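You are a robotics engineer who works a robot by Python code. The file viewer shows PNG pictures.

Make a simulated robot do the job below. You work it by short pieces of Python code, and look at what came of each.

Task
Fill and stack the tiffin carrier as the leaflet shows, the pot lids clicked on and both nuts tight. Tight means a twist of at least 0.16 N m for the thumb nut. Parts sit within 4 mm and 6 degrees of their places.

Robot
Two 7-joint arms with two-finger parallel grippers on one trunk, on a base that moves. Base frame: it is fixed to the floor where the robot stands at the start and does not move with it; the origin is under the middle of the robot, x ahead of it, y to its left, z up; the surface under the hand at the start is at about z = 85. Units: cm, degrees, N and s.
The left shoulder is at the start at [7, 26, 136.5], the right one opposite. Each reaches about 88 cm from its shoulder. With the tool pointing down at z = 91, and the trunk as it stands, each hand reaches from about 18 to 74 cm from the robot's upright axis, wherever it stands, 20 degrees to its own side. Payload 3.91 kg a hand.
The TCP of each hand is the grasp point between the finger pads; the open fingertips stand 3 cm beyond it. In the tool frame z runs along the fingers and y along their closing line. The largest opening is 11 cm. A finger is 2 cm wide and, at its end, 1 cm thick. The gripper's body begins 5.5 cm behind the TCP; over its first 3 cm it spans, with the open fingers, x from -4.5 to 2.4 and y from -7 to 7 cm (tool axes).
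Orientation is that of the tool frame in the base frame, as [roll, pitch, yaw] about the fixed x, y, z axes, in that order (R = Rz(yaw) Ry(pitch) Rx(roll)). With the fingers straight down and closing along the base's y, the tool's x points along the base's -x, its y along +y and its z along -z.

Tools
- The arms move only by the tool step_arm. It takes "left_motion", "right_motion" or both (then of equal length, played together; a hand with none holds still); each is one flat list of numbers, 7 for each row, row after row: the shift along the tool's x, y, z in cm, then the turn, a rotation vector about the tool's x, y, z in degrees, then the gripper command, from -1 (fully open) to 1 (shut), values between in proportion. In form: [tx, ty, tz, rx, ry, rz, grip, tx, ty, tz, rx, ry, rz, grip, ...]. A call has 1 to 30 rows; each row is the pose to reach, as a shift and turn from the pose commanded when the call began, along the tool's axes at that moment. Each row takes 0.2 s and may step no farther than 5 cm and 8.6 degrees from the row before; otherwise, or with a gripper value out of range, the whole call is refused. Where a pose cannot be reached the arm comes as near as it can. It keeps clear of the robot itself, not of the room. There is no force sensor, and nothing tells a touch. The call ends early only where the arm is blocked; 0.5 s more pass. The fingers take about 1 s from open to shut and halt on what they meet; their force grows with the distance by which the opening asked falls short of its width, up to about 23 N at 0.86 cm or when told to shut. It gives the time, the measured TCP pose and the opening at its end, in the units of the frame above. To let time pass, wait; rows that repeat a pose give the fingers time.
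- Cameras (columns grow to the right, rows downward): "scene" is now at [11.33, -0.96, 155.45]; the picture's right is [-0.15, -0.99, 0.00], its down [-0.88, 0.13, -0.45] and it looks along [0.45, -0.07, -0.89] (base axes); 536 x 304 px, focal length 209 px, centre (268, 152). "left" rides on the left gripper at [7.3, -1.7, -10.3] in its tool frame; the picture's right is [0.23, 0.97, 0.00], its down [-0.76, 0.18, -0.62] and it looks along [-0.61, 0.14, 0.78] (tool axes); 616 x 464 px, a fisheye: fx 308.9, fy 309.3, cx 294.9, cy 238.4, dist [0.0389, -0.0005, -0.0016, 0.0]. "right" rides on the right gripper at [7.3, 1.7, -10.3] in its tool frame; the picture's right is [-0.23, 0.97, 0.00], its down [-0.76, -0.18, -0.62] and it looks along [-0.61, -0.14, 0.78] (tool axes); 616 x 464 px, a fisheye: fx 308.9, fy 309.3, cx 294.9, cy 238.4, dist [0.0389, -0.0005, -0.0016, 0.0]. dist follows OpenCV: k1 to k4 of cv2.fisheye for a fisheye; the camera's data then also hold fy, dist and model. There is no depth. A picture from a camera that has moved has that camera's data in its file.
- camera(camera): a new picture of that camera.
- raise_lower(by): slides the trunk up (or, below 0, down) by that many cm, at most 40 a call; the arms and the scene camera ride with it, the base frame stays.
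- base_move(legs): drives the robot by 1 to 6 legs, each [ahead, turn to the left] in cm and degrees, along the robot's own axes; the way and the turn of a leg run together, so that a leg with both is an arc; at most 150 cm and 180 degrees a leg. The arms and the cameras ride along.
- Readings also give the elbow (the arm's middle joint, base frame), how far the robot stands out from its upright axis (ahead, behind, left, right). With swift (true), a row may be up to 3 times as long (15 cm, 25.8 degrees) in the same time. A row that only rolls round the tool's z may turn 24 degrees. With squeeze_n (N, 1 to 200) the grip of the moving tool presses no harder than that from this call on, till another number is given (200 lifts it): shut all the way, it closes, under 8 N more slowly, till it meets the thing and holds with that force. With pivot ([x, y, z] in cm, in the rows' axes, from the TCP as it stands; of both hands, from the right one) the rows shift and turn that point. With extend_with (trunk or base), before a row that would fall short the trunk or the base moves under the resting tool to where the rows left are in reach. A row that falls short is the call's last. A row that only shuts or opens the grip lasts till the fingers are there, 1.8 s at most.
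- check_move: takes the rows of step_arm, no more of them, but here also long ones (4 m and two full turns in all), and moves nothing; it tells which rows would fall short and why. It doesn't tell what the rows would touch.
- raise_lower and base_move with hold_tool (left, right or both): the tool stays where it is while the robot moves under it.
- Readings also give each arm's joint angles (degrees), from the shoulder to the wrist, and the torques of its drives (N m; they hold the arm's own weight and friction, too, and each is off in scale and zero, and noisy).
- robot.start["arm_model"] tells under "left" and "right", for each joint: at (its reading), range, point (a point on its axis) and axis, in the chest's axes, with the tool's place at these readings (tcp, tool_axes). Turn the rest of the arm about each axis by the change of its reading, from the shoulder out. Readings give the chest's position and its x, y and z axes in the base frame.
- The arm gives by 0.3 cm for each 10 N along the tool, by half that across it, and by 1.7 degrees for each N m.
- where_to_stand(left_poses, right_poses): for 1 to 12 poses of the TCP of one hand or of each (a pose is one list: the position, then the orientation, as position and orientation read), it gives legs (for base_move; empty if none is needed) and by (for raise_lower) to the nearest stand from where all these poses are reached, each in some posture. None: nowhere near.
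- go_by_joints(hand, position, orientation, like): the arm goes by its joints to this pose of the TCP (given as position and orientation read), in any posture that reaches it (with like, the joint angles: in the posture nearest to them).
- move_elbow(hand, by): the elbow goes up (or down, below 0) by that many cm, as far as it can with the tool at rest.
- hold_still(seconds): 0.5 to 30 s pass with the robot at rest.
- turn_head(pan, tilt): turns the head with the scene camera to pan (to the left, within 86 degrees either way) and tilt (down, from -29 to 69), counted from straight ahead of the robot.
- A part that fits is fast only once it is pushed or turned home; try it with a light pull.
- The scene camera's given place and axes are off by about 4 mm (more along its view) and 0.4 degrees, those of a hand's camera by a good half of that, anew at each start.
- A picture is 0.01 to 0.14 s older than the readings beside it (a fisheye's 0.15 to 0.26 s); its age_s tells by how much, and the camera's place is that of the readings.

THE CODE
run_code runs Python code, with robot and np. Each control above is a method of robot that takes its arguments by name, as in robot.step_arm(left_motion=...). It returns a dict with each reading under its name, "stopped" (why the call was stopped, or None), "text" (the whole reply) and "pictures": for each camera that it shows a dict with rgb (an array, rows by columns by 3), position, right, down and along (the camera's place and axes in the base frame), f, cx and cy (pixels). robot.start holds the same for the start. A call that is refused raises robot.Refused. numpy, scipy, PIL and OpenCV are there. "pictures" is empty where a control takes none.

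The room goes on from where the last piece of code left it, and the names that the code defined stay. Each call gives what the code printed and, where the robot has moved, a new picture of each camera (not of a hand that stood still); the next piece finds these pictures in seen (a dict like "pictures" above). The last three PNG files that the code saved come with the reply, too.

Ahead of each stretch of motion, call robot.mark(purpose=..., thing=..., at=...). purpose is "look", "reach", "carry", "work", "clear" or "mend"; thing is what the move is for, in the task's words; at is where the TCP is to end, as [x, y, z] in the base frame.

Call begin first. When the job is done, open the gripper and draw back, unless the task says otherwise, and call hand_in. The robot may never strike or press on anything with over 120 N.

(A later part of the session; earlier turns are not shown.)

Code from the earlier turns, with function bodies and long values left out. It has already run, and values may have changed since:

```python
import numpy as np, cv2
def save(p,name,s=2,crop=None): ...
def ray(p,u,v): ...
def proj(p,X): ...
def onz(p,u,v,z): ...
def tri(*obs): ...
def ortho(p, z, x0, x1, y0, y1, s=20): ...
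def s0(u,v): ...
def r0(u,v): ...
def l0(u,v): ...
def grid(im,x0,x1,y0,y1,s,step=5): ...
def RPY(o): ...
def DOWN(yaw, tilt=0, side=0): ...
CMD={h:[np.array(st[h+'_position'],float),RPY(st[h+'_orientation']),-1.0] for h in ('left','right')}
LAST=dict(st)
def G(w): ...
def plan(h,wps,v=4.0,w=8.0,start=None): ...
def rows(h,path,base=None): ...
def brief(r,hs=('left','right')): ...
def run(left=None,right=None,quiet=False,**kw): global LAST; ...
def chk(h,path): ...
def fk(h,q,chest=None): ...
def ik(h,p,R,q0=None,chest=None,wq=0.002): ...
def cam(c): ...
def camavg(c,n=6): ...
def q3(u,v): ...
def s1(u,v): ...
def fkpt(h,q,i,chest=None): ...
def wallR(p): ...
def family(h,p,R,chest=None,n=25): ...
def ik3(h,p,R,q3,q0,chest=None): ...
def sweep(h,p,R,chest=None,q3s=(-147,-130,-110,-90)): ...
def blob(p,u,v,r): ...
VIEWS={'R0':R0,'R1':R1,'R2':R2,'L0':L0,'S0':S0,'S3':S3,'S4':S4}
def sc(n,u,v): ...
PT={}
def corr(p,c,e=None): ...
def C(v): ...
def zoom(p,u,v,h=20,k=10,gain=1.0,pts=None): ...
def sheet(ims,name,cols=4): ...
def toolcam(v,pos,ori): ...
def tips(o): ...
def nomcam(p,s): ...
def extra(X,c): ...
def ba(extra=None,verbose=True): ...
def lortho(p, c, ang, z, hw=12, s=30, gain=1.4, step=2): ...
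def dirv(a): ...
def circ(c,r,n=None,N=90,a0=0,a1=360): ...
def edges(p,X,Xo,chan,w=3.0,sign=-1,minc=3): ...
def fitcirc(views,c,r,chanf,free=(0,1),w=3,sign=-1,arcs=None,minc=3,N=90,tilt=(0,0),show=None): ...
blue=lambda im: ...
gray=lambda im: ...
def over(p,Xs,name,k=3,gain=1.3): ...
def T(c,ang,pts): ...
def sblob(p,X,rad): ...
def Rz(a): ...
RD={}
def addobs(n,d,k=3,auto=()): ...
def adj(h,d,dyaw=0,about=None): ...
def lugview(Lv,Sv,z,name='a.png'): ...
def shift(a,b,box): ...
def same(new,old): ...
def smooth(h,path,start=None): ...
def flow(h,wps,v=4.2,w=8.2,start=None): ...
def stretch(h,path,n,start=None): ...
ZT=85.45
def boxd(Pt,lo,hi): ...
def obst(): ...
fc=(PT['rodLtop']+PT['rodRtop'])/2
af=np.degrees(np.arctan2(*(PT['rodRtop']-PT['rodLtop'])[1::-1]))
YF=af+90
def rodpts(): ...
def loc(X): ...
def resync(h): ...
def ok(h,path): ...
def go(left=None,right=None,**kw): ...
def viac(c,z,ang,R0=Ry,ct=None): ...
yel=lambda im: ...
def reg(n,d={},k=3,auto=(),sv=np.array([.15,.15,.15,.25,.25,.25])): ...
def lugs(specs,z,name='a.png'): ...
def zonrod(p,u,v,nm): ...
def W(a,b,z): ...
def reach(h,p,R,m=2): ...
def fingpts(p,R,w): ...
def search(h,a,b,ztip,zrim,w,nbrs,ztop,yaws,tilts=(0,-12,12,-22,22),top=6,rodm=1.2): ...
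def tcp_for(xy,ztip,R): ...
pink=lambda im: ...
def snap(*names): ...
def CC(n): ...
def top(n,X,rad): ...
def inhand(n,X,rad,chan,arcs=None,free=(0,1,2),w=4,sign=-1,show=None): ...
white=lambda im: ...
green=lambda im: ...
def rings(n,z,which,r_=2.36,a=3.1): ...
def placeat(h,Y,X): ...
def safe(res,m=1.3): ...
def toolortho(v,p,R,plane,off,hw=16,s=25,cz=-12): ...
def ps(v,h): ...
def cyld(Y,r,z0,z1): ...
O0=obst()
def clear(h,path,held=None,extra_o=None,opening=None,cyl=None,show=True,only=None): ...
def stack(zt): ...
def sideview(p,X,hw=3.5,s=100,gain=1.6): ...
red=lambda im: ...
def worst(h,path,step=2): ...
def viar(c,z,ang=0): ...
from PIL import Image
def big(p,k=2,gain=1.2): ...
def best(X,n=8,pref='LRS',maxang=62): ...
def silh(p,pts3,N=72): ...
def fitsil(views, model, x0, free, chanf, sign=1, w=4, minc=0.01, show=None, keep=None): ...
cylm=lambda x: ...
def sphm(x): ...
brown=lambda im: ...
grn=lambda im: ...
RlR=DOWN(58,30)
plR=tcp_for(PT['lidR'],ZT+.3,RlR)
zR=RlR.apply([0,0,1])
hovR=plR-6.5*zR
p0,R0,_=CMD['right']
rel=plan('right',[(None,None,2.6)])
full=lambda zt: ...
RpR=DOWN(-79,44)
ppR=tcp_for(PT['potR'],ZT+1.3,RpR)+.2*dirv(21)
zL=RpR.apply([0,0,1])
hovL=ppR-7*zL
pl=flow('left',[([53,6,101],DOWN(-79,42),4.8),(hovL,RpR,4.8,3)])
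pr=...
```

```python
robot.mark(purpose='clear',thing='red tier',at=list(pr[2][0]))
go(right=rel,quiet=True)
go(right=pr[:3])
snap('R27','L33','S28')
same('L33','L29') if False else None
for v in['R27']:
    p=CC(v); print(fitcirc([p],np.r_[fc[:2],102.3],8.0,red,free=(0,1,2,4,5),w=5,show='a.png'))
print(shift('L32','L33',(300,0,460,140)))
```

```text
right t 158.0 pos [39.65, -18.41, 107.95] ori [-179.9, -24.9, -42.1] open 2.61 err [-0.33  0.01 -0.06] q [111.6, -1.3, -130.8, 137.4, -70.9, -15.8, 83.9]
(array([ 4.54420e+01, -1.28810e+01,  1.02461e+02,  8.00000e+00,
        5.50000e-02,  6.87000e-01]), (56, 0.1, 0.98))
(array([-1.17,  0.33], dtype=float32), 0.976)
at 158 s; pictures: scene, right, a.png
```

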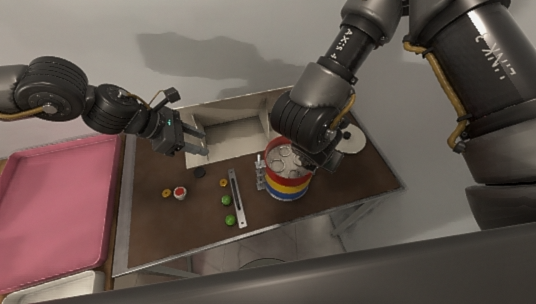

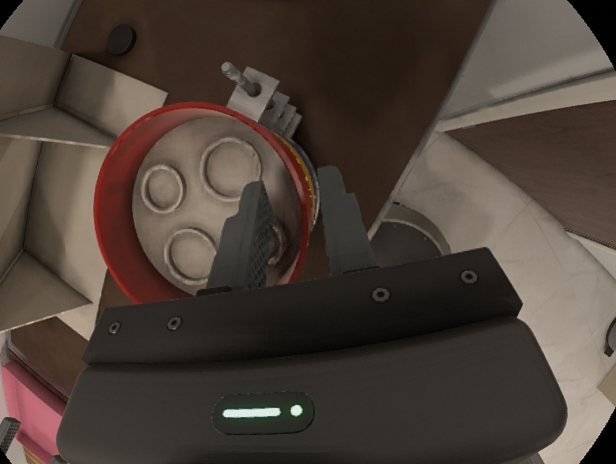

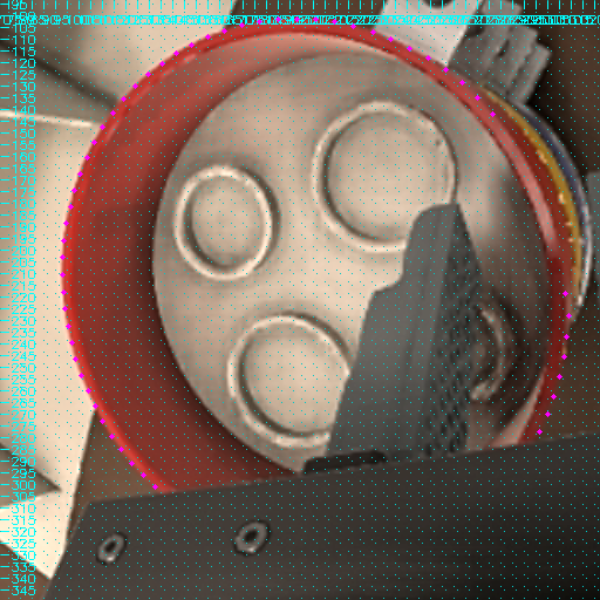

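```python
for nm,b in dict(bar=(235,150,420,240),pot=(240,30,290,80),blue=(290,80,345,140),redlug=(355,35,415,95),floor=(330,0,440,45)).items(): print(nm,shift('L32','L33',b))
sheet([zoom(VIEWS[v],375,70,h=80,k=5,gain=1.6) for v in('L32','L33')],'a.png',2)
p=C('S28'); sheet([zoom(VIEWS['S28'],285,175,h=35,k=12,gain=1.3)],'b.png',1)
```

```text
bar (array([-0.24, -0.11], dtype=float32), 0.999)
pot (array([-0.42, -0.06], dtype=float32), 0.982)
blue (array([-0.42, -0.04], dtype=float32), 0.981)
redlug (array([-1.41,  0.18], dtype=float32), 0.971)
floor (array([-0.97,  1.15], dtype=float32), 0.988)
at 158 s; pictures: a.png, b.png
```

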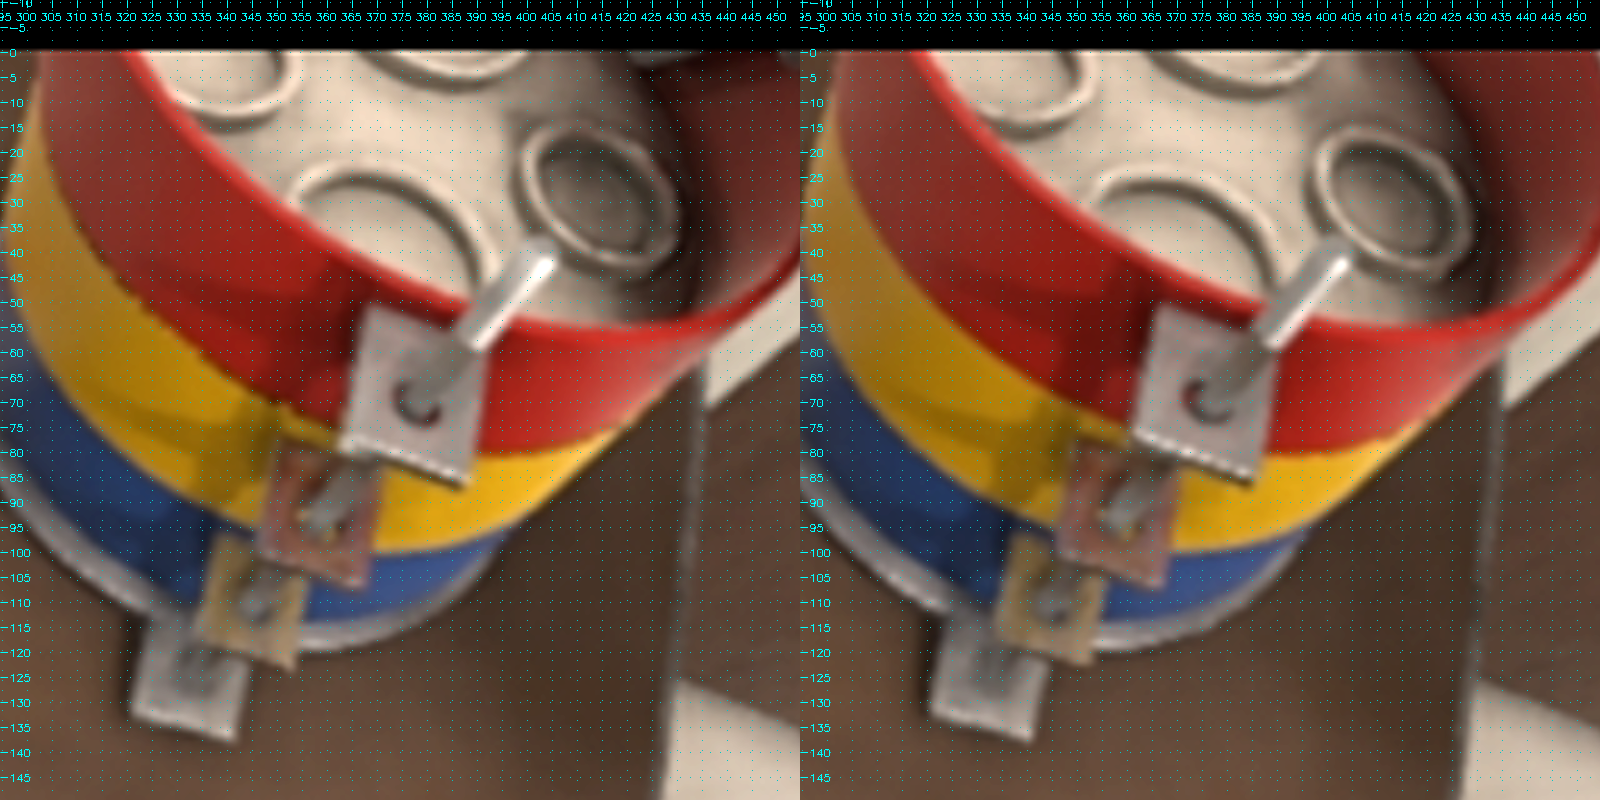

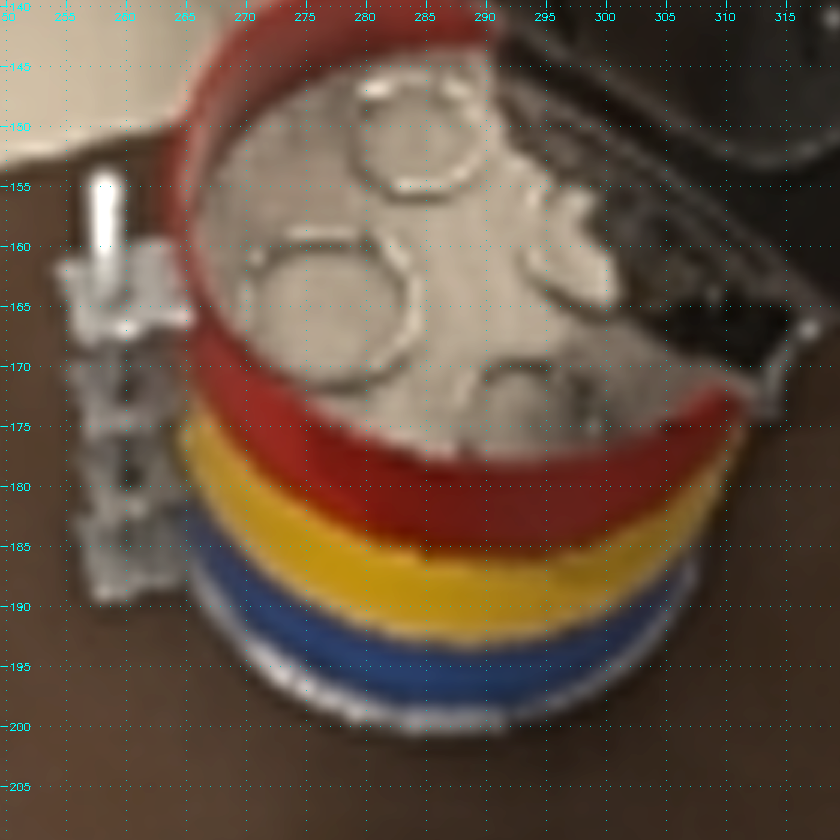

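```python
robot.mark(purpose='reach',thing='pot behind the carrier',at=list(ppR))
rr=pr[3:]; ll=[tuple(CMD['left'])]*3+stretch('left',pl,len(rr)-3)
go(left=ll,right=rr,squeeze_n=14)
snap('R28','L34','S29')
print(LAST['right_elbow'],wallR(np.array(LAST['right_elbow'])))
```

```text
left t 162.0 pos [55.12, -2.42, 94.44] ori [179.9, -44.3, -78.5] open 4.9 err [-0.19 -0.02  0.08] q [70.8, 17.6, -105.6, 81.5, -23.7, -0.3, -111.3]
right t 162.0 pos [69.87, -23.64, 94.19] ori [-179.9, -29.9, 58.1] open 5.53 err [ 0.15  0.01 -0.09] q [82.2, 24.1, -125.5, 55.0, -22.6, 22.8, -99.8]
[41.98, -39.4, 130.01] 14.723203440000002
at 162 s; pictures: scene, right, left
```

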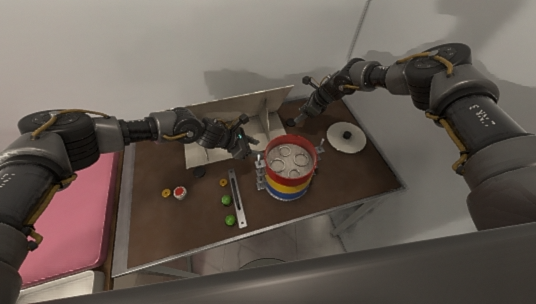

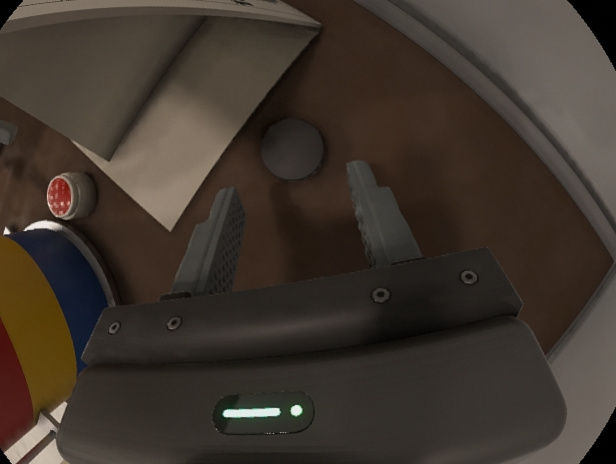

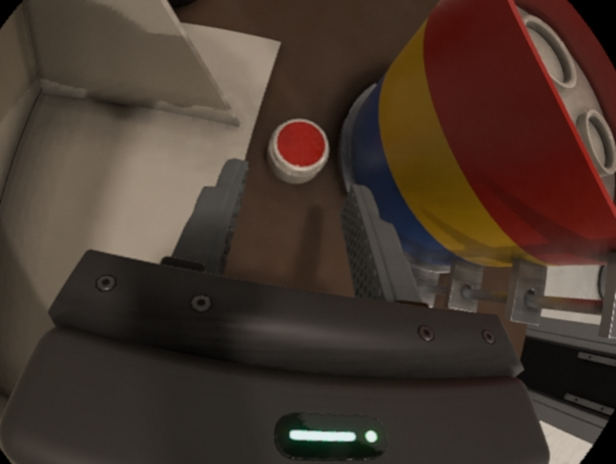

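```python
p=CC('L34')
X=top('L34',PT['potR'],1.45); print('pot',X,X-PT['potR'])
print(fitcirc([p],X,1.45,red,free=(0,1,3),w=4))
print(fitsil([p],cylm,[X[0],X[1],ZT,2.0,2.15],[0,1,3],gray,sign=-1,w=3,minc=2,show='b.png'))
print('rim',fitcirc([p],np.r_[fc[:2],102.3],8.0,red,free=(0,1),w=5))
Image.fromarray(lortho(p,X,21,ZT+.3,hw=8,s=60,gain=1.6,step=1)).save('c.png')
over(p,[circ([*fc[:2],z],8,N=120) for z in(86.8,92,97.15,102.3)]+[PT['standFR'],circ(X,1.8,N=24),circ([*X[:2],ZT],2,N=24)],'a.png',k=2)
```

```text
pot [56.20739106 -8.1677788  88.21392642] [-0.1111587   0.44291389  0.        ]
(array([56.23 , -8.472, 88.214,  1.542,  0.   ,  0.   ]), (90, 0.09, 1.0))
(array([56.203, -8.539, 85.45 ,  1.991,  2.15 ]), (67, 0.37, 0.72))
Traceback (most recent call last):
  File "code102", line 5, in <module>
    print('rim',fitcirc([p],np.r_[fc[:2],102.3],8.0,red,free=(0,1),w=5))
                ~~~~~~~^^^^^^^^^^^^^^^^^^^^^^^^^^^^^^^^^^^^^^^^^^^^^^^^
  File "code20", line 32, in fitcirc
    s=least_squares(f,x[free],loss='cauchy',f_scale=.4); x[free]=s.x
  File "code20", line 31, in f
    return np.concatenate([((proj(p,pts(z,arc)[i])-q)*n).sum(1) for p,arc,i,q,n in E])
           ~~~~~~~~~~~~~~^^^^^^^^^^^^^^^^^^^^^^^^^^^^^^^^^^^^^^^^^^^^^^^^^^^^^^^^^^^^^
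ValueError: need at least one array to concatenate
at 162 s; pictures: b.png
```

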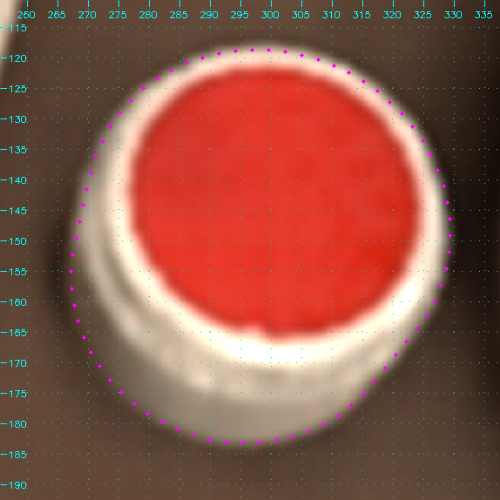

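```python
X=np.array([56.22,-8.5,88.21])
Image.fromarray(lortho(p,X,21,ZT+.3,hw=8,s=60,gain=1.6,step=1)).save('c.png')
over(p,[circ([*fc[:2],z],8,N=120) for z in(86.8,92,97.15,102.3)]+[PT['standFR'],circ(X,1.8,N=24),circ([*X[:2],ZT],2,N=24)],'a.png',k=2)
pg=tcp_for(X,ZT+1.3,RpR)+.2*dirv(21); print(pg,pg-ppR)
F=fingpts(pg,RpR,4.7); r=np.linalg.norm(F[:,:2]-fc[:2],axis=1); k=r.argmin(); print(r.min(),F[k]); Fl=F[F[:,2]<87.5]; print(np.linalg.norm(Fl[:,:2]-fc[:2],axis=1).min(),F[:,2].min())
print(RpR.inv().apply(X-pg))
sheet([zoom(VIEWS['R28'],70,197,h=32,k=10,gain=1.8)],'b.png',1)
```

```text
[56.14162195 -7.06453533 89.32481442] [-0.09854976  0.11069269  0.        ]
8.433320406010228 [ 53.38806859 -10.45555559  87.86145339]
8.535520210869496 86.47213665181638
[0.24995807 0.19696155 1.79115612]
at 162 s; pictures: c.png, a.png, b.png
```

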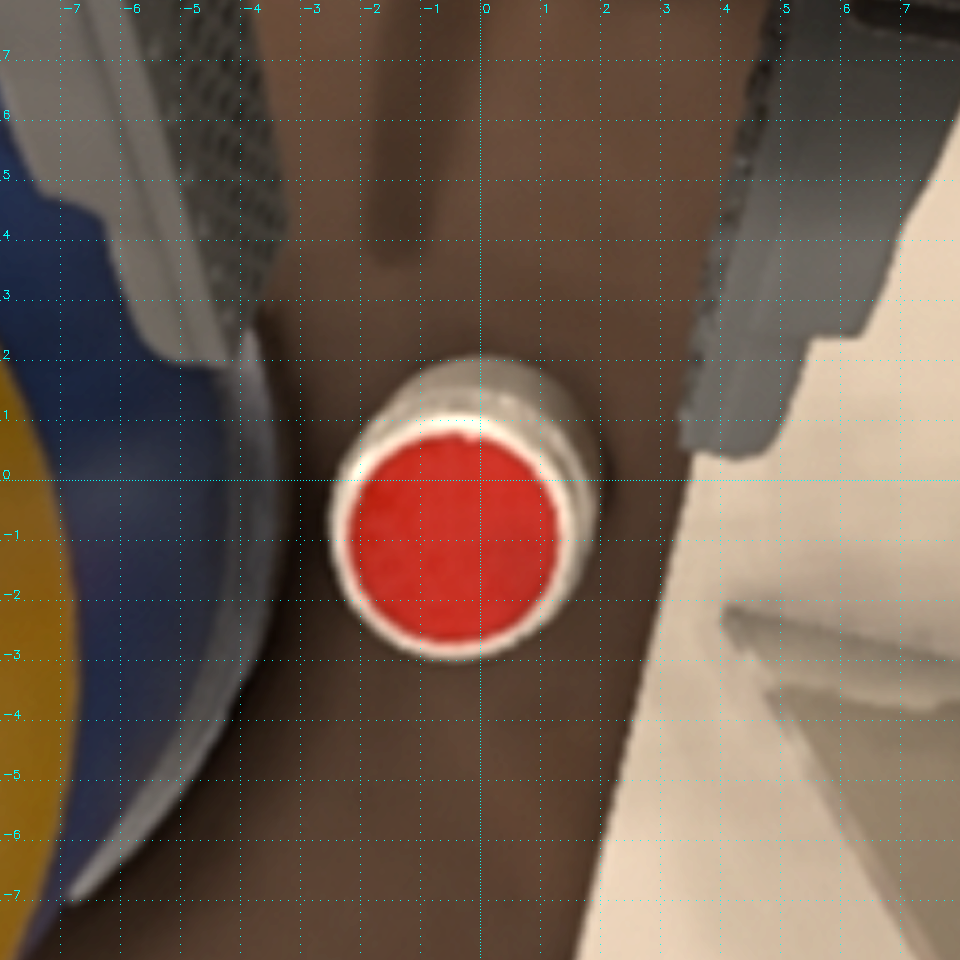

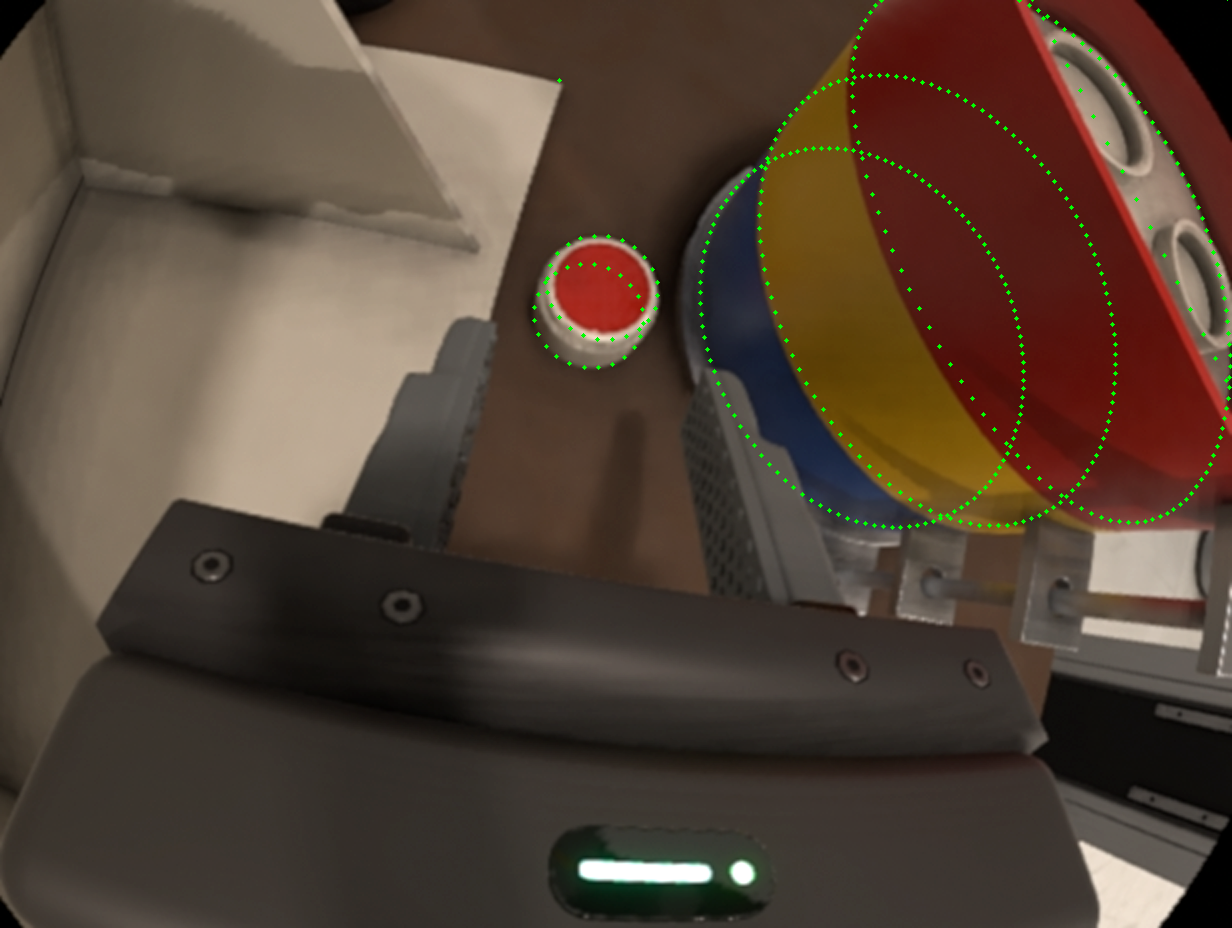

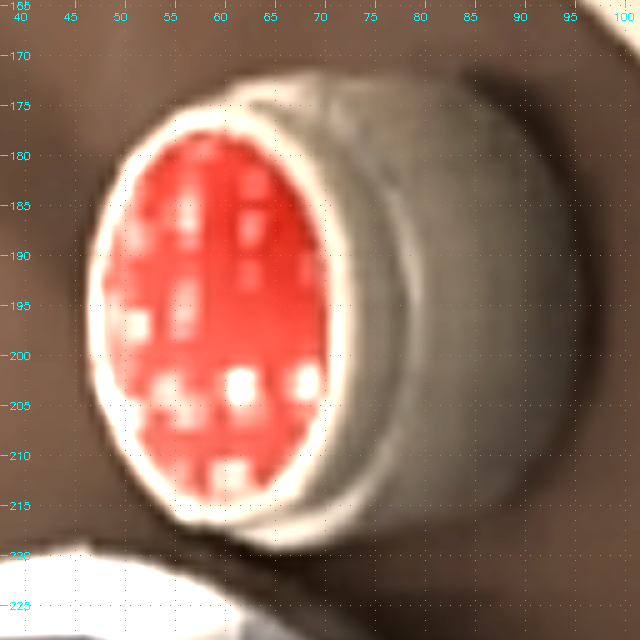

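```python
ZF=97.5
Ypot=RpR.inv().apply(np.r_[X[:2]+.2*dirv(21)[:2],ZT]-pg)   # pot bottom centre in tool
FULL=full(102.3)
for y in(-40,-45,-50,-54,-58,-62,-66,-100,-105,-110,-117):
    R=DOWN(y,44); q=W(4,0,ZF)-R.apply(Ypot); F=fingpts(q,R,4.6); Fi=F[F[:,2]<102.6]
    res=clear('left',[(q+[0,0,dz],R,G(4.6)) for dz in(0,3,6,9)],extra_o=FULL,show=False)
    print(y,'wall %.2f'%(7.7-np.linalg.norm(Fi[:,:2]-fc[:2],axis=1).max()),{k:v for k,v in res.items() if v[0]<4},reach('left',q,R),reach('left',q+[0,0,11],R))
```

```text
-40 wall 0.29 {'rodL': (3.9, 'body', 0), 'rodR': (3.0, 'fing', 2), 'tiers': (0.6, 'back', 0)} (np.float64(17.4), array([ 67.,  -6., -95.,  98., -56., -59., -49.])) (np.float64(10.9), array([ 89., -11., -95., 106., -73., -45., -18.]))
-45 wall 0.36 {'rodL': (3.0, 'body', 0), 'rodR': (3.3, 'fing', 2), 'tiers': (0.7, 'fing', 0)} (np.float64(20.0), array([ 67.,  -3., -95., 100., -50., -56., -59.])) (np.float64(15.1), array([ 88.,  -8., -95., 107., -67., -44., -28.]))
-50 wall 0.46 {'rodL': (2.2, 'body', 0), 'rodR': (3.5, 'fing', 0), 'tiers': (0.8, 'fing', 0)} (np.float64(22.1), array([ 67.,  -1., -95., 100., -46., -52., -67.])) (np.float64(17.9), array([ 88.,  -5., -95., 108., -61., -41., -37.]))
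-54 wall 0.54 {'rodL': (1.9, 'body', 0), 'rodR': (3.7, 'fing', 0), 'tiers': (0.9, 'fing', 0)} (np.float64(23.6), array([ 67.,   1., -95., 100., -43., -48., -72.])) (np.float64(19.9), array([ 88.,  -3., -95., 108., -57., -39., -44.]))
-58 wall 0.63 {'rodL': (1.9, 'body', 0), 'rodR': (3.9, 'fing', 0), 'tiers': (1.0, 'fing', 0)} (np.float64(24.8), array([ 67.,   2., -95., 100., -41., -44., -77.])) (np.float64(21.7), array([ 87.,  -1., -95., 108., -53., -36., -51.]))
-62 wall 0.73 {'rodL': (2.2, 'body', 0), 'tiers': (1.1, 'fing', 0)} (np.float64(25.8), array([ 68.,   3., -95.,  99., -40., -40., -82.])) (np.float64(23.3), array([ 87.,   0., -95., 108., -50., -33., -57.]))
-66 wall 0.84 {'rodL': (1.8, 'wrist', 0), 'tiers': (1.2, 'fing', 0)} (np.float64(26.6), array([ 68.,   4., -95.,  99., -38., -36., -86.])) (np.float64(24.7), array([ 87.,   2., -95., 107., -48., -30., -63.]))
-100 wall 0.78 {'rodL': (2.0, 'wrist', 0), 'tiers': (1.1, 'fing', 0)} (np.float64(26.1), array([  72.,    3.,  -95.,   83.,  -41.,    1., -116.])) (np.float64(27.3), array([  87.,    4.,  -95.,   93.,  -42.,    5., -101.]))
-105 wall 0.66 {'rodL': (2.0, 'body', 0), 'tiers': (1.0, 'fing', 0)} (np.float64(24.9), array([  73.,    2.,  -95.,   80.,  -43.,    6., -121.])) (np.float64(26.5), array([  87.,    3.,  -95.,   89.,  -43.,   11., -106.]))
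-110 wall 0.54 {'rodL': (1.9, 'body', 0), 'rodR': (3.7, 'fing', 0), 'tiers': (0.9, 'fing', 0)} (np.float64(23.4), array([  74.,    0.,  -95.,   76.,  -45.,   12., -126.])) (np.float64(25.3), array([  87.,    2.,  -95.,   86.,  -44.,   16., -111.]))
-117 wall 0.40 {'rodL': (2.7, 'body', 0), 'rodR': (3.4, 'fing', 2), 'tiers': (0.8, 'fing', 0)} (np.float64(20.6), array([  74.,   -2.,  -95.,   69.,  -50.,   19., -134.])) (np.float64(23.1), array([  87.,    0.,  -95.,   80.,  -47.,   23., -120.]))
at 162 s; pictures: none, as the robot has not moved
```

```python
robot.mark(purpose='reach',thing='pot behind the carrier',at=list(pg))
path=plan('left',[(pg-2*zL,None,None,2.6),(pg,None,None,1.0)])
safe(clear('left',path,extra_o=FULL),.3)
go(left=path,quiet=True)
snap('L35')
print(fitcirc([CC('L35')],X,1.54,red,free=(0,1),w=5),fitcirc([CC('L35')],X,1.54,red,free=(0,1,2),w=5))
go(left=plan('left',[(None,None,0)]),squeeze_n=14)
snap('L36')
print(fitcirc([CC('L36')],X,1.54,red,free=(0,1),w=5),fitcirc([CC('L36')],X,1.54,red,free=(0,1,2),w=5))
```

```text
left 4 {'rodL': (5.8, 'body', 1), 'stand': (2.2, 'wrist', 0), 'ribs': (1.6, 'fing', 3), 'tiers': (0.4, 'fing', 3)}
(array([56.199, -8.386, 88.21 ,  1.54 ,  0.   ,  0.   ]), (90, 0.52, 0.66)) (array([56.213, -8.35 , 88.401,  1.54 ,  0.   ,  0.   ]), (90, 0.09, 1.0))
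left t 164.3 pos [56.26, -7.24, 89.39] ori [179.8, -44.2, -78.5] open 3.88 err [ 0.12 -0.18  0.07] q [65.6, 7.7, -106.8, 66.0, -21.1, 3.6, -114.3]
(array([56.384, -8.315, 88.21 ,  1.54 ,  0.   ,  0.   ]), (90, 0.85, 0.43)) (array([56.382, -8.217, 88.518,  1.54 ,  0.   ,  0.   ]), (90, 0.09, 1.0))
at 164 s; pictures: scene, left
```

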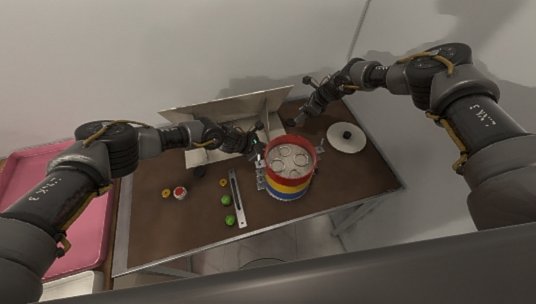

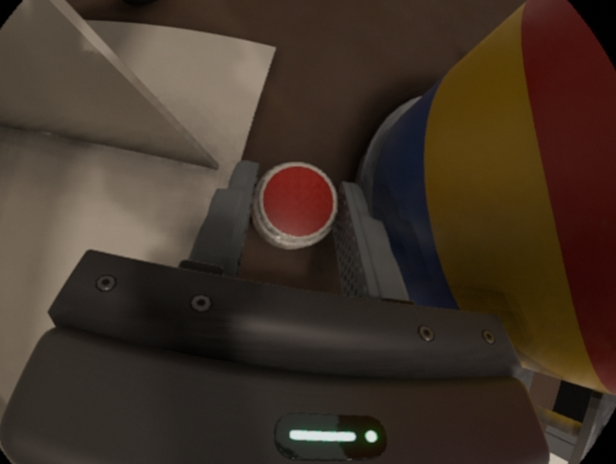

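```python
Ytop=inhand('L36',np.array([56.38,-8.3,88.3]),1.55,red,w=5)
RpP=DOWN(-61,44)
ctop=CMD['left'][1].inv().apply(np.array([56.38,-8.31,88.21])-CMD['left'][0]); cbot=CMD['left'][1].inv().apply(np.array([56.38,-8.31,ZT])-CMD['left'][0])
p0=CMD['left'][0]
hv=W(4-.1,-.1,103.4)-RpP.apply(cbot); print(p0,hv)
path=flow('left',[(p0+[-.1,.9,2.5],None,None,2.5),([55.6,-3.5,96],DOWN(-77,44),None,3.5),([54.4,-3.5,103],DOWN(-72,44),None,3.8),([52.3,-6.5,109.0],DOWN(-66,44),None,3.8),([48,-12.5,109.0],RpP,None,3.8),(hv,RpP,None,2.2)])
for i,w in enumerate(path):
    res=clear('left',[w],extra_o=FULL,opening=3.9,cyl=(ctop,2.0,2.8),show=False); print(i,w[0].round(1),{k:v[:2] for k,v in res.items() if v[0]<3})
ok('left',path)
```

```text
L36 [56.374 -8.238 88.434  1.55 ] (90, 0.09, 1.0) tool [ 0.24 -0.    1.47]
[56.14162195 -7.06453533 89.32481442] [ 45.14706442 -15.65168531 107.27481442]
0 [56.1 -7.  89.6] {'stand': (2.2, 'wrist'), 'ribs': (2.1, 'fing'), 'tiers': (0.6, 'body')}
1 [56.1 -6.6 90.6] {'stand': (2.1, 'wrist'), 'ribs': (2.5, 'fing'), 'tiers': (0.9, 'body')}
2 [56.  -5.9 92. ] {'stand': (2.1, 'wrist'), 'tiers': (1.1, 'fing')}
3 [55.8 -4.8 93.9] {'stand': (2.3, 'wrist'), 'tiers': (1.5, 'fing')}
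4 [55.5 -3.8 96.4] {'stand': (2.7, 'wrist'), 'tiers': (1.8, 'fing')}
5 [55.  -3.5 99.5] {'tiers': (1.6, 'fing')}
6 [ 54.3  -3.9 102.9] {'tiers': (0.9, 'fing')}
7 [ 53.4  -5.  106. ] {'tiers': (0.8, 'cyl')}
8 [ 52.   -6.9 108.2] {'tiers': (2.0, 'cyl')}
9 [ 50.2  -9.5 109. ] {'tiers': (2.8, 'cyl')}
10 [ 48.3 -12.  108.9] {}
11 [ 47.  -13.6 108.4] {}
12 [ 46.1 -14.6 107.8] {}
13 [ 45.4 -15.4 107.4] {'tiers': (2.6, 'cyl')}
14 [ 45.1 -15.7 107.3] {'tiers': (2.4, 'cyl')}
at 164 s; pictures: scene
```

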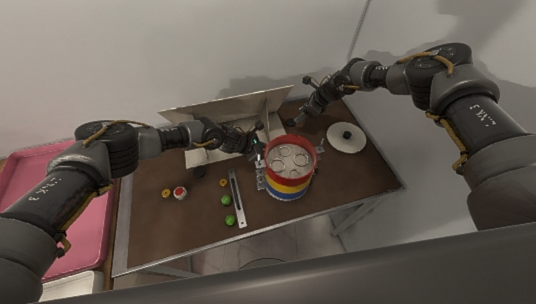

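```python
path=flow('left',[(p0+[0,1.0,2.5],None,None,2.5),([55.6,-3.2,96],DOWN(-78,44),None,3.5),([55.2,-2.6,103],DOWN(-76,44),None,3.8),([54.2,-3.8,107.5],DOWN(-72,44),None,4.7),([52,-7,109.5],DOWN(-66,44),None,4.5),([48,-12.5,109.0],RpP,None,3.8),(hv,RpP,None,2.2)])
res=[clear('left',[w],extra_o=FULL,opening=3.9,cyl=(ctop,2.0,2.8),show=False) for w in path]
print([min(v[0] for v in r.values()) for r in res])
assert min(min(v[0] for v in r.values()) for r in res[4:])>1.4
robot.mark(purpose='carry',thing='pot',at=list(hv-[0,0,5.9]))
go(left=path); snap('L37','S30')
p=CC('L37')
print('rim',fitcirc([p],np.r_[fc[:2],102.3],8.0,red,free=(0,1,2),w=6))
Y=inhand('L37',CMD['left'][0]+CMD['left'][1].apply(Ytop),1.55,red,w=5)
Image.fromarray(lortho(p,fc,af,98.05,hw=9,s=55,gain=1.5,step=1)).save('a.png')
```

```text
[0.7, 1.0, 1.2, 1.6, 2.1, 2.2, 2.1, 2.1, 1.9, 2.7, 3.1, 3.6, 3.8, 3.3, 2.6, 2.4]
left t 168.2 pos [45.16, -15.52, 107.27] ori [179.7, -44.2, -60.9] open 3.88 err [ 0.01  0.13 -0.  ] q [81.6, 0.7, -99.6, 105.0, -43.2, -36.8, -63.6]
rim (array([ 45.207, -12.807, 102.271,   8.   ,   0.   ,   0.   ]), (34, 0.15, 0.97))
L37 [ 45.732 -16.702 106.359   1.55 ] (90, 0.1, 1.0) tool [ 0.23 -0.    1.49]
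at 168 s; pictures: scene, left, a.png
```

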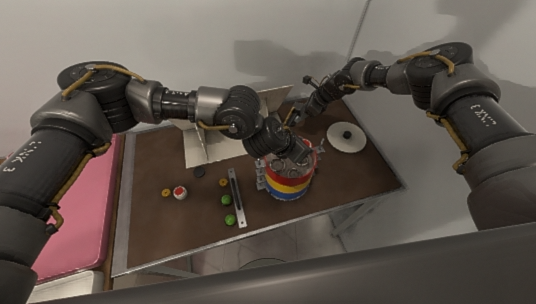

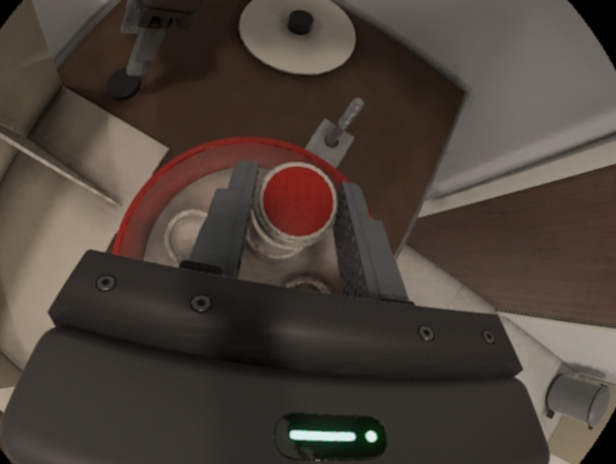

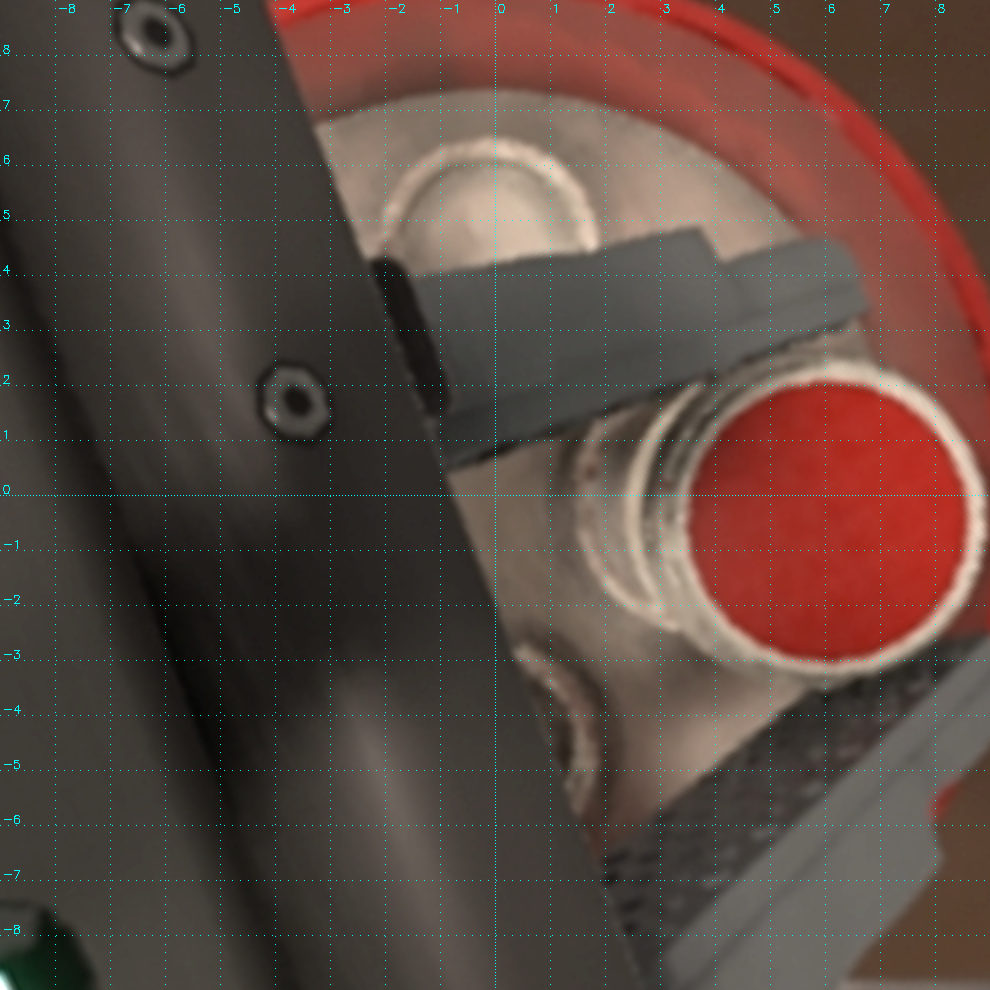

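```python
q=W(3.92,-.09,98.7)-RpP.apply(cbot)
path=plan('left',[(q+[0,0,1.2],None,None,1.9),(q,None,None,1.2)])
clear('left',path,extra_o=FULL,opening=3.9)
go(left=path); snap('L38')
p=CC('L38')
print('rim',fitcirc([p],np.r_[fc[:2],102.3],8.0,red,free=(0,1,2),w=6), fitcirc([p],np.r_[fc[:2],102.3],8.0,red,free=(0,1),w=6))
Y=inhand('L38',CMD['left'][0]+CMD['left'][1].apply(Ytop),1.55,red,w=5); print(loc(CMD['left'][0]+CMD['left'][1].apply(Y)))
Image.fromarray(lortho(p,fc,af,98.05,hw=9,s=55,gain=1.5,step=1)).save('a.png')
print('rod',loc(zonrod(p,'rodRtop')) if False else '')
over(p,[PT['rodRtop'],circ(W(3.9,-.09,98.05),2.5,N=60),circ(W(-.1,4.5,98.05),2.0,N=60),circ(W(-.1,-.09,97.5),7.7,N=160)],'b.png',k=2)
```

```text
left 3 {'rodL': (2.8, 'body', 2), 'rodR': (4.0, 'fing', 0), 'tiers': (1.2, 'fing', 1)}
left t 169.2 pos [45.15, -15.68, 102.71] ori [179.7, -44.2, -60.9] open 3.88 err [-0.01 -0.01  0.14] q [76.3, 1.0, -103.1, 101.5, -36.0, -38.5, -71.5]
rim (array([ 45.343, -12.668, 102.01 ,   8.   ,   0.   ,   0.   ]), (48, 0.1, 0.98)) (array([ 45.158, -12.625, 102.3  ,   8.   ,   0.   ,   0.   ]), (31, 0.32, 0.68))
L38 [ 45.746 -16.725 101.651   1.55 ] (90, 0.09, 1.0) tool [ 0.23 -0.    1.5 ]
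[  3.86  -0.11 101.65]
rod
at 169 s; pictures: scene, left, a.png, b.png
```

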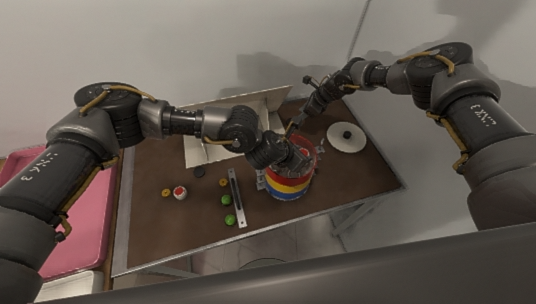

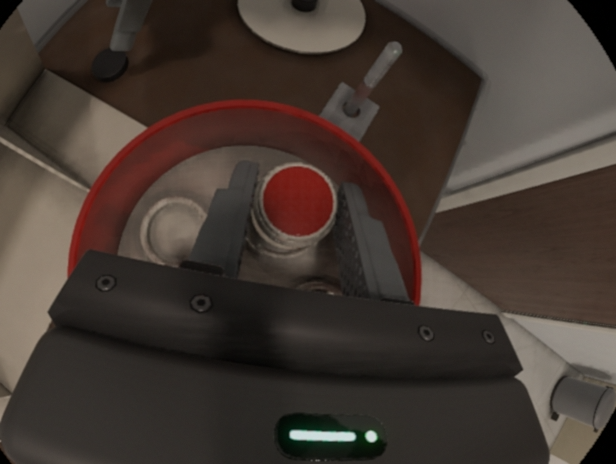

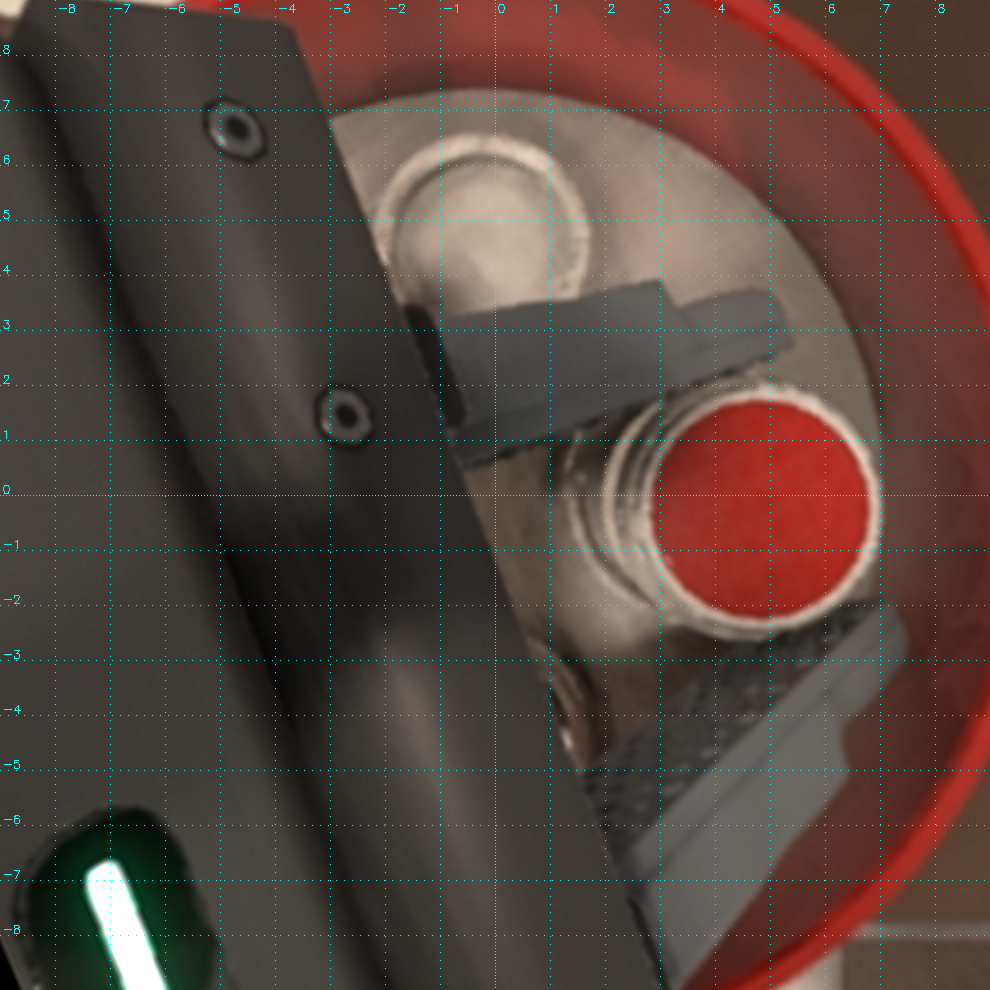

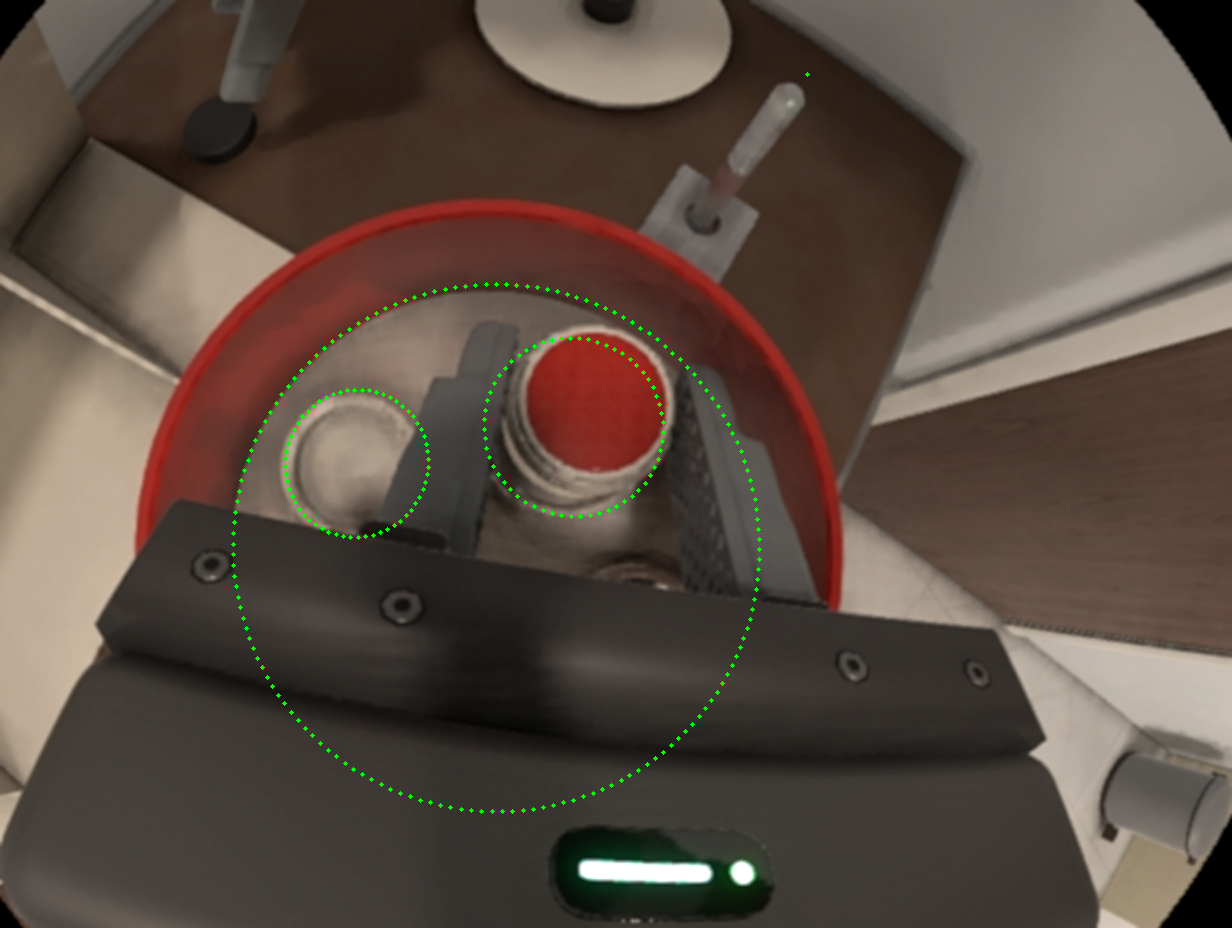

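```python
p0=CMD['left'][0]; d=-.1*dirv(af)+.17*dirv(YF)
go(left=plan('left',[(p0+d+[0,0,-.4],None,None,1),(p0+d+[0,0,-1.5],None,None,.6)])); snap('L39')
p=CC('L39')
x,_=fitcirc([p],np.r_[45.3,-12.7,102.1],8.0,red,free=(0,1,2),w=6); print('rim',loc(x[:3]),_)
Y=inhand('L39',CMD['left'][0]+CMD['left'][1].apply(Ytop),1.55,red,w=5); print(loc(CMD['left'][0]+CMD['left'][1].apply(Y)))
sheet([zoom(VIEWS[v],295,215,h=60,k=6,gain=1.7) for v in('L38','L39')],'a.png',2); print(RD['L38']['left_joint torques'],LAST['left_joint torques'])
```

```text
left t 170.2 pos [45.22, -15.56, 101.31] ori [179.9, -44.4, -60.9] open 3.87 err [-0.09 -0.01  0.24] q [74.8, 1.3, -104.3, 100.0, -33.1, -38.5, -74.7]
rim [-1.1000e-01  1.0000e-02  1.0169e+02] (49, 0.1, 1.0)
L39 [ 45.901 -16.601 100.155   1.55 ] (90, 0.09, 1.0) tool [ 0.23 -0.    1.5 ]
[3.7600e+00 6.0000e-02 1.0016e+02]
[18.31, 0.19, 5.76, 3.32, 1.21, -0.58, 0.24] [16.26, -0.05, 4.39, 3.64, 0.81, -0.23, 0.32]
at 170 s; pictures: scene, left, a.png
```

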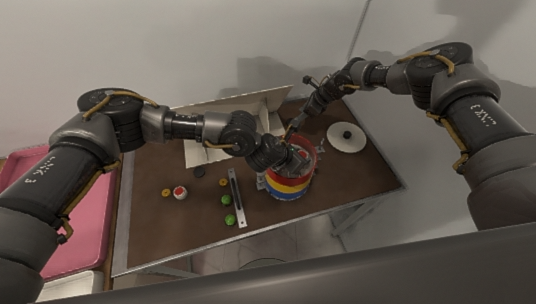

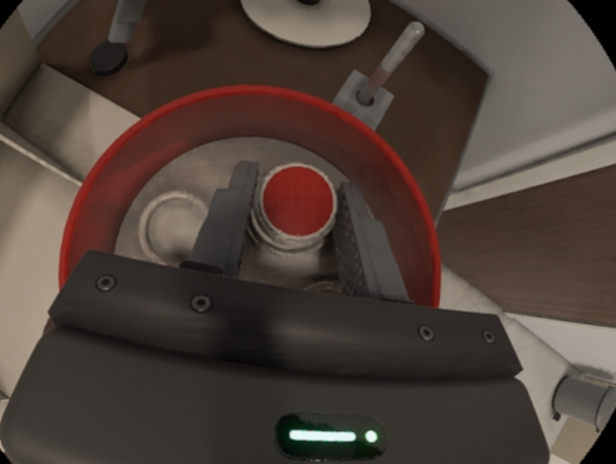

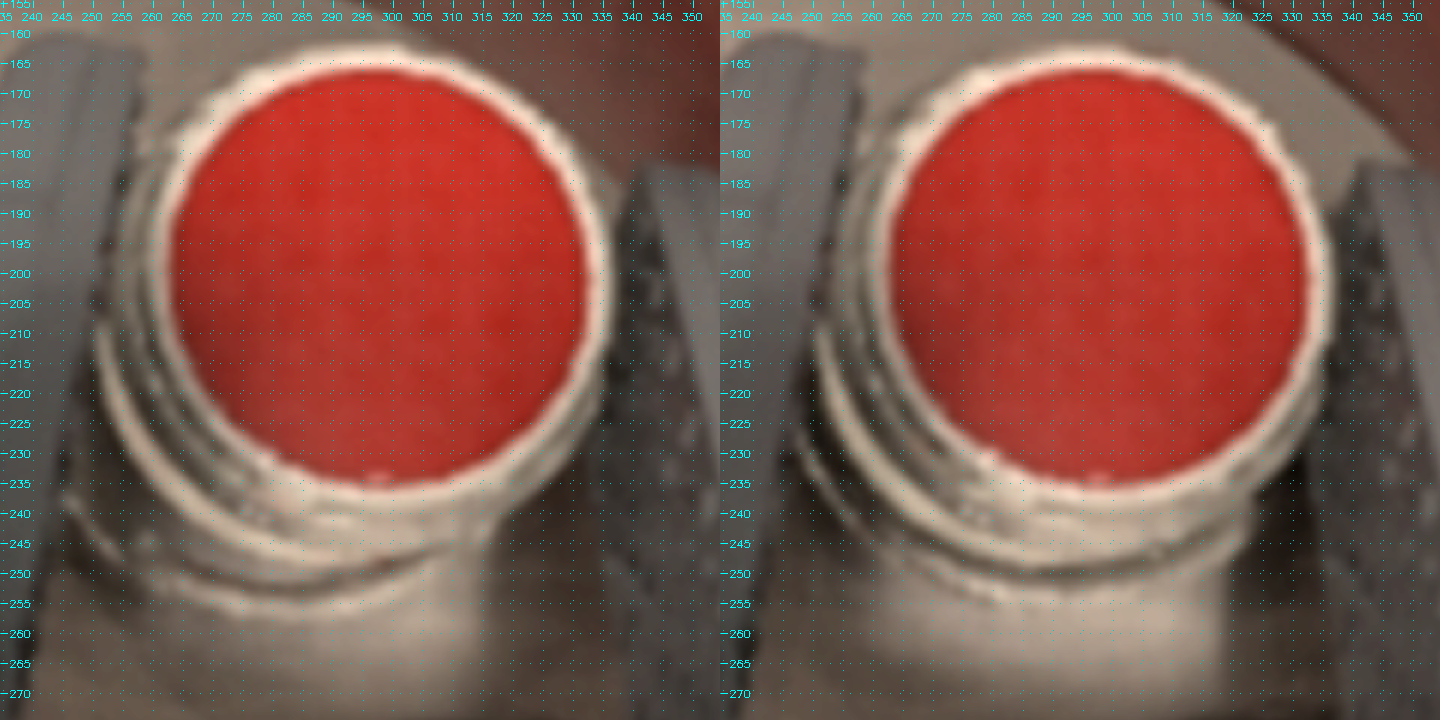

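```python
p=CC('L39'); rc=x[:3]; print(p['position'],loc(p['position']))
ring=rc+4*dirv(af); 
ims=[]
for dz in(-4.25,-4.8):
    im=lortho(p,ring,af,rc[2]+dz,hw=3.5,s=110,gain=1.8,step=1)
    for r_,col in((2.0,(255,0,255)),(2.2,(0,255,0)),(2.5,(255,255,0))):
        for t in np.radians(np.arange(0,360,5)): cv2.circle(im,(int(385+110*r_*np.cos(t)),int(385+110*r_*np.sin(t))),1,col,-1)
    ims.append(im)
sheet(ims,'a.png',2)
# depth of floor and ring tops below the rim, from the empty tier (R27, R26) 
for v in('R27','R26'):
    q=CC(v); r0,_=fitcirc([q],np.r_[45.4,-12.9,102.4],8.0,red,free=(0,1,2),w=6); print(v,'rim',r0[:3],_)
    print('  floor edge',fitcirc([q],np.r_[r0[:2],r0[2]-4.8],7.7,red,free=(0,1,2),w=5,sign=1), fitcirc([q],np.r_[r0[:2],r0[2]-4.8],7.7,red,free=(2,3),w=5,sign=1))
print('L39 floor',fitcirc([p],np.r_[rc[:2],rc[2]-4.8],7.7,red,free=(2,3),w=8,sign=1))
q=CC('L38'); print('L38 floor',fitcirc([q],np.r_[45.343,-12.668,102.01-4.8],7.7,red,free=(2,3),w=8,sign=1))
```

```text
[ 45.98562583 -13.0868358  113.18990568] [  0.29   0.64 113.19]
R27 rim [ 45.43  -12.877 102.403] (56, 0.13, 0.98)
  floor edge (array([ 45.451, -12.778,  97.487,   7.7  ,   0.   ,   0.   ]), (54, 0.18, 0.89)) (array([ 45.43 , -12.877,  97.736,   7.601,   0.   ,   0.   ]), (54, 0.3, 0.87))
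R26 rim [ 45.387 -12.768 102.307] (48, 0.19, 0.92)
  floor edge (array([ 45.436, -12.738,  97.432,   7.7  ,   0.   ,   0.   ]), (37, 0.1, 0.92)) (array([ 45.387, -12.768,  97.507,   7.689,   0.   ,   0.   ]), (37, 0.18, 0.86))
L39 floor (array([ 45.302, -12.774, 101.499,   5.695,   0.   ,   0.   ]), (15, 0.08, 0.93))
L38 floor (array([ 45.343, -12.668,  99.836,   6.596,   0.   ,   0.   ]), (16, 0.1, 0.94))
at 170 s; pictures: a.png
```

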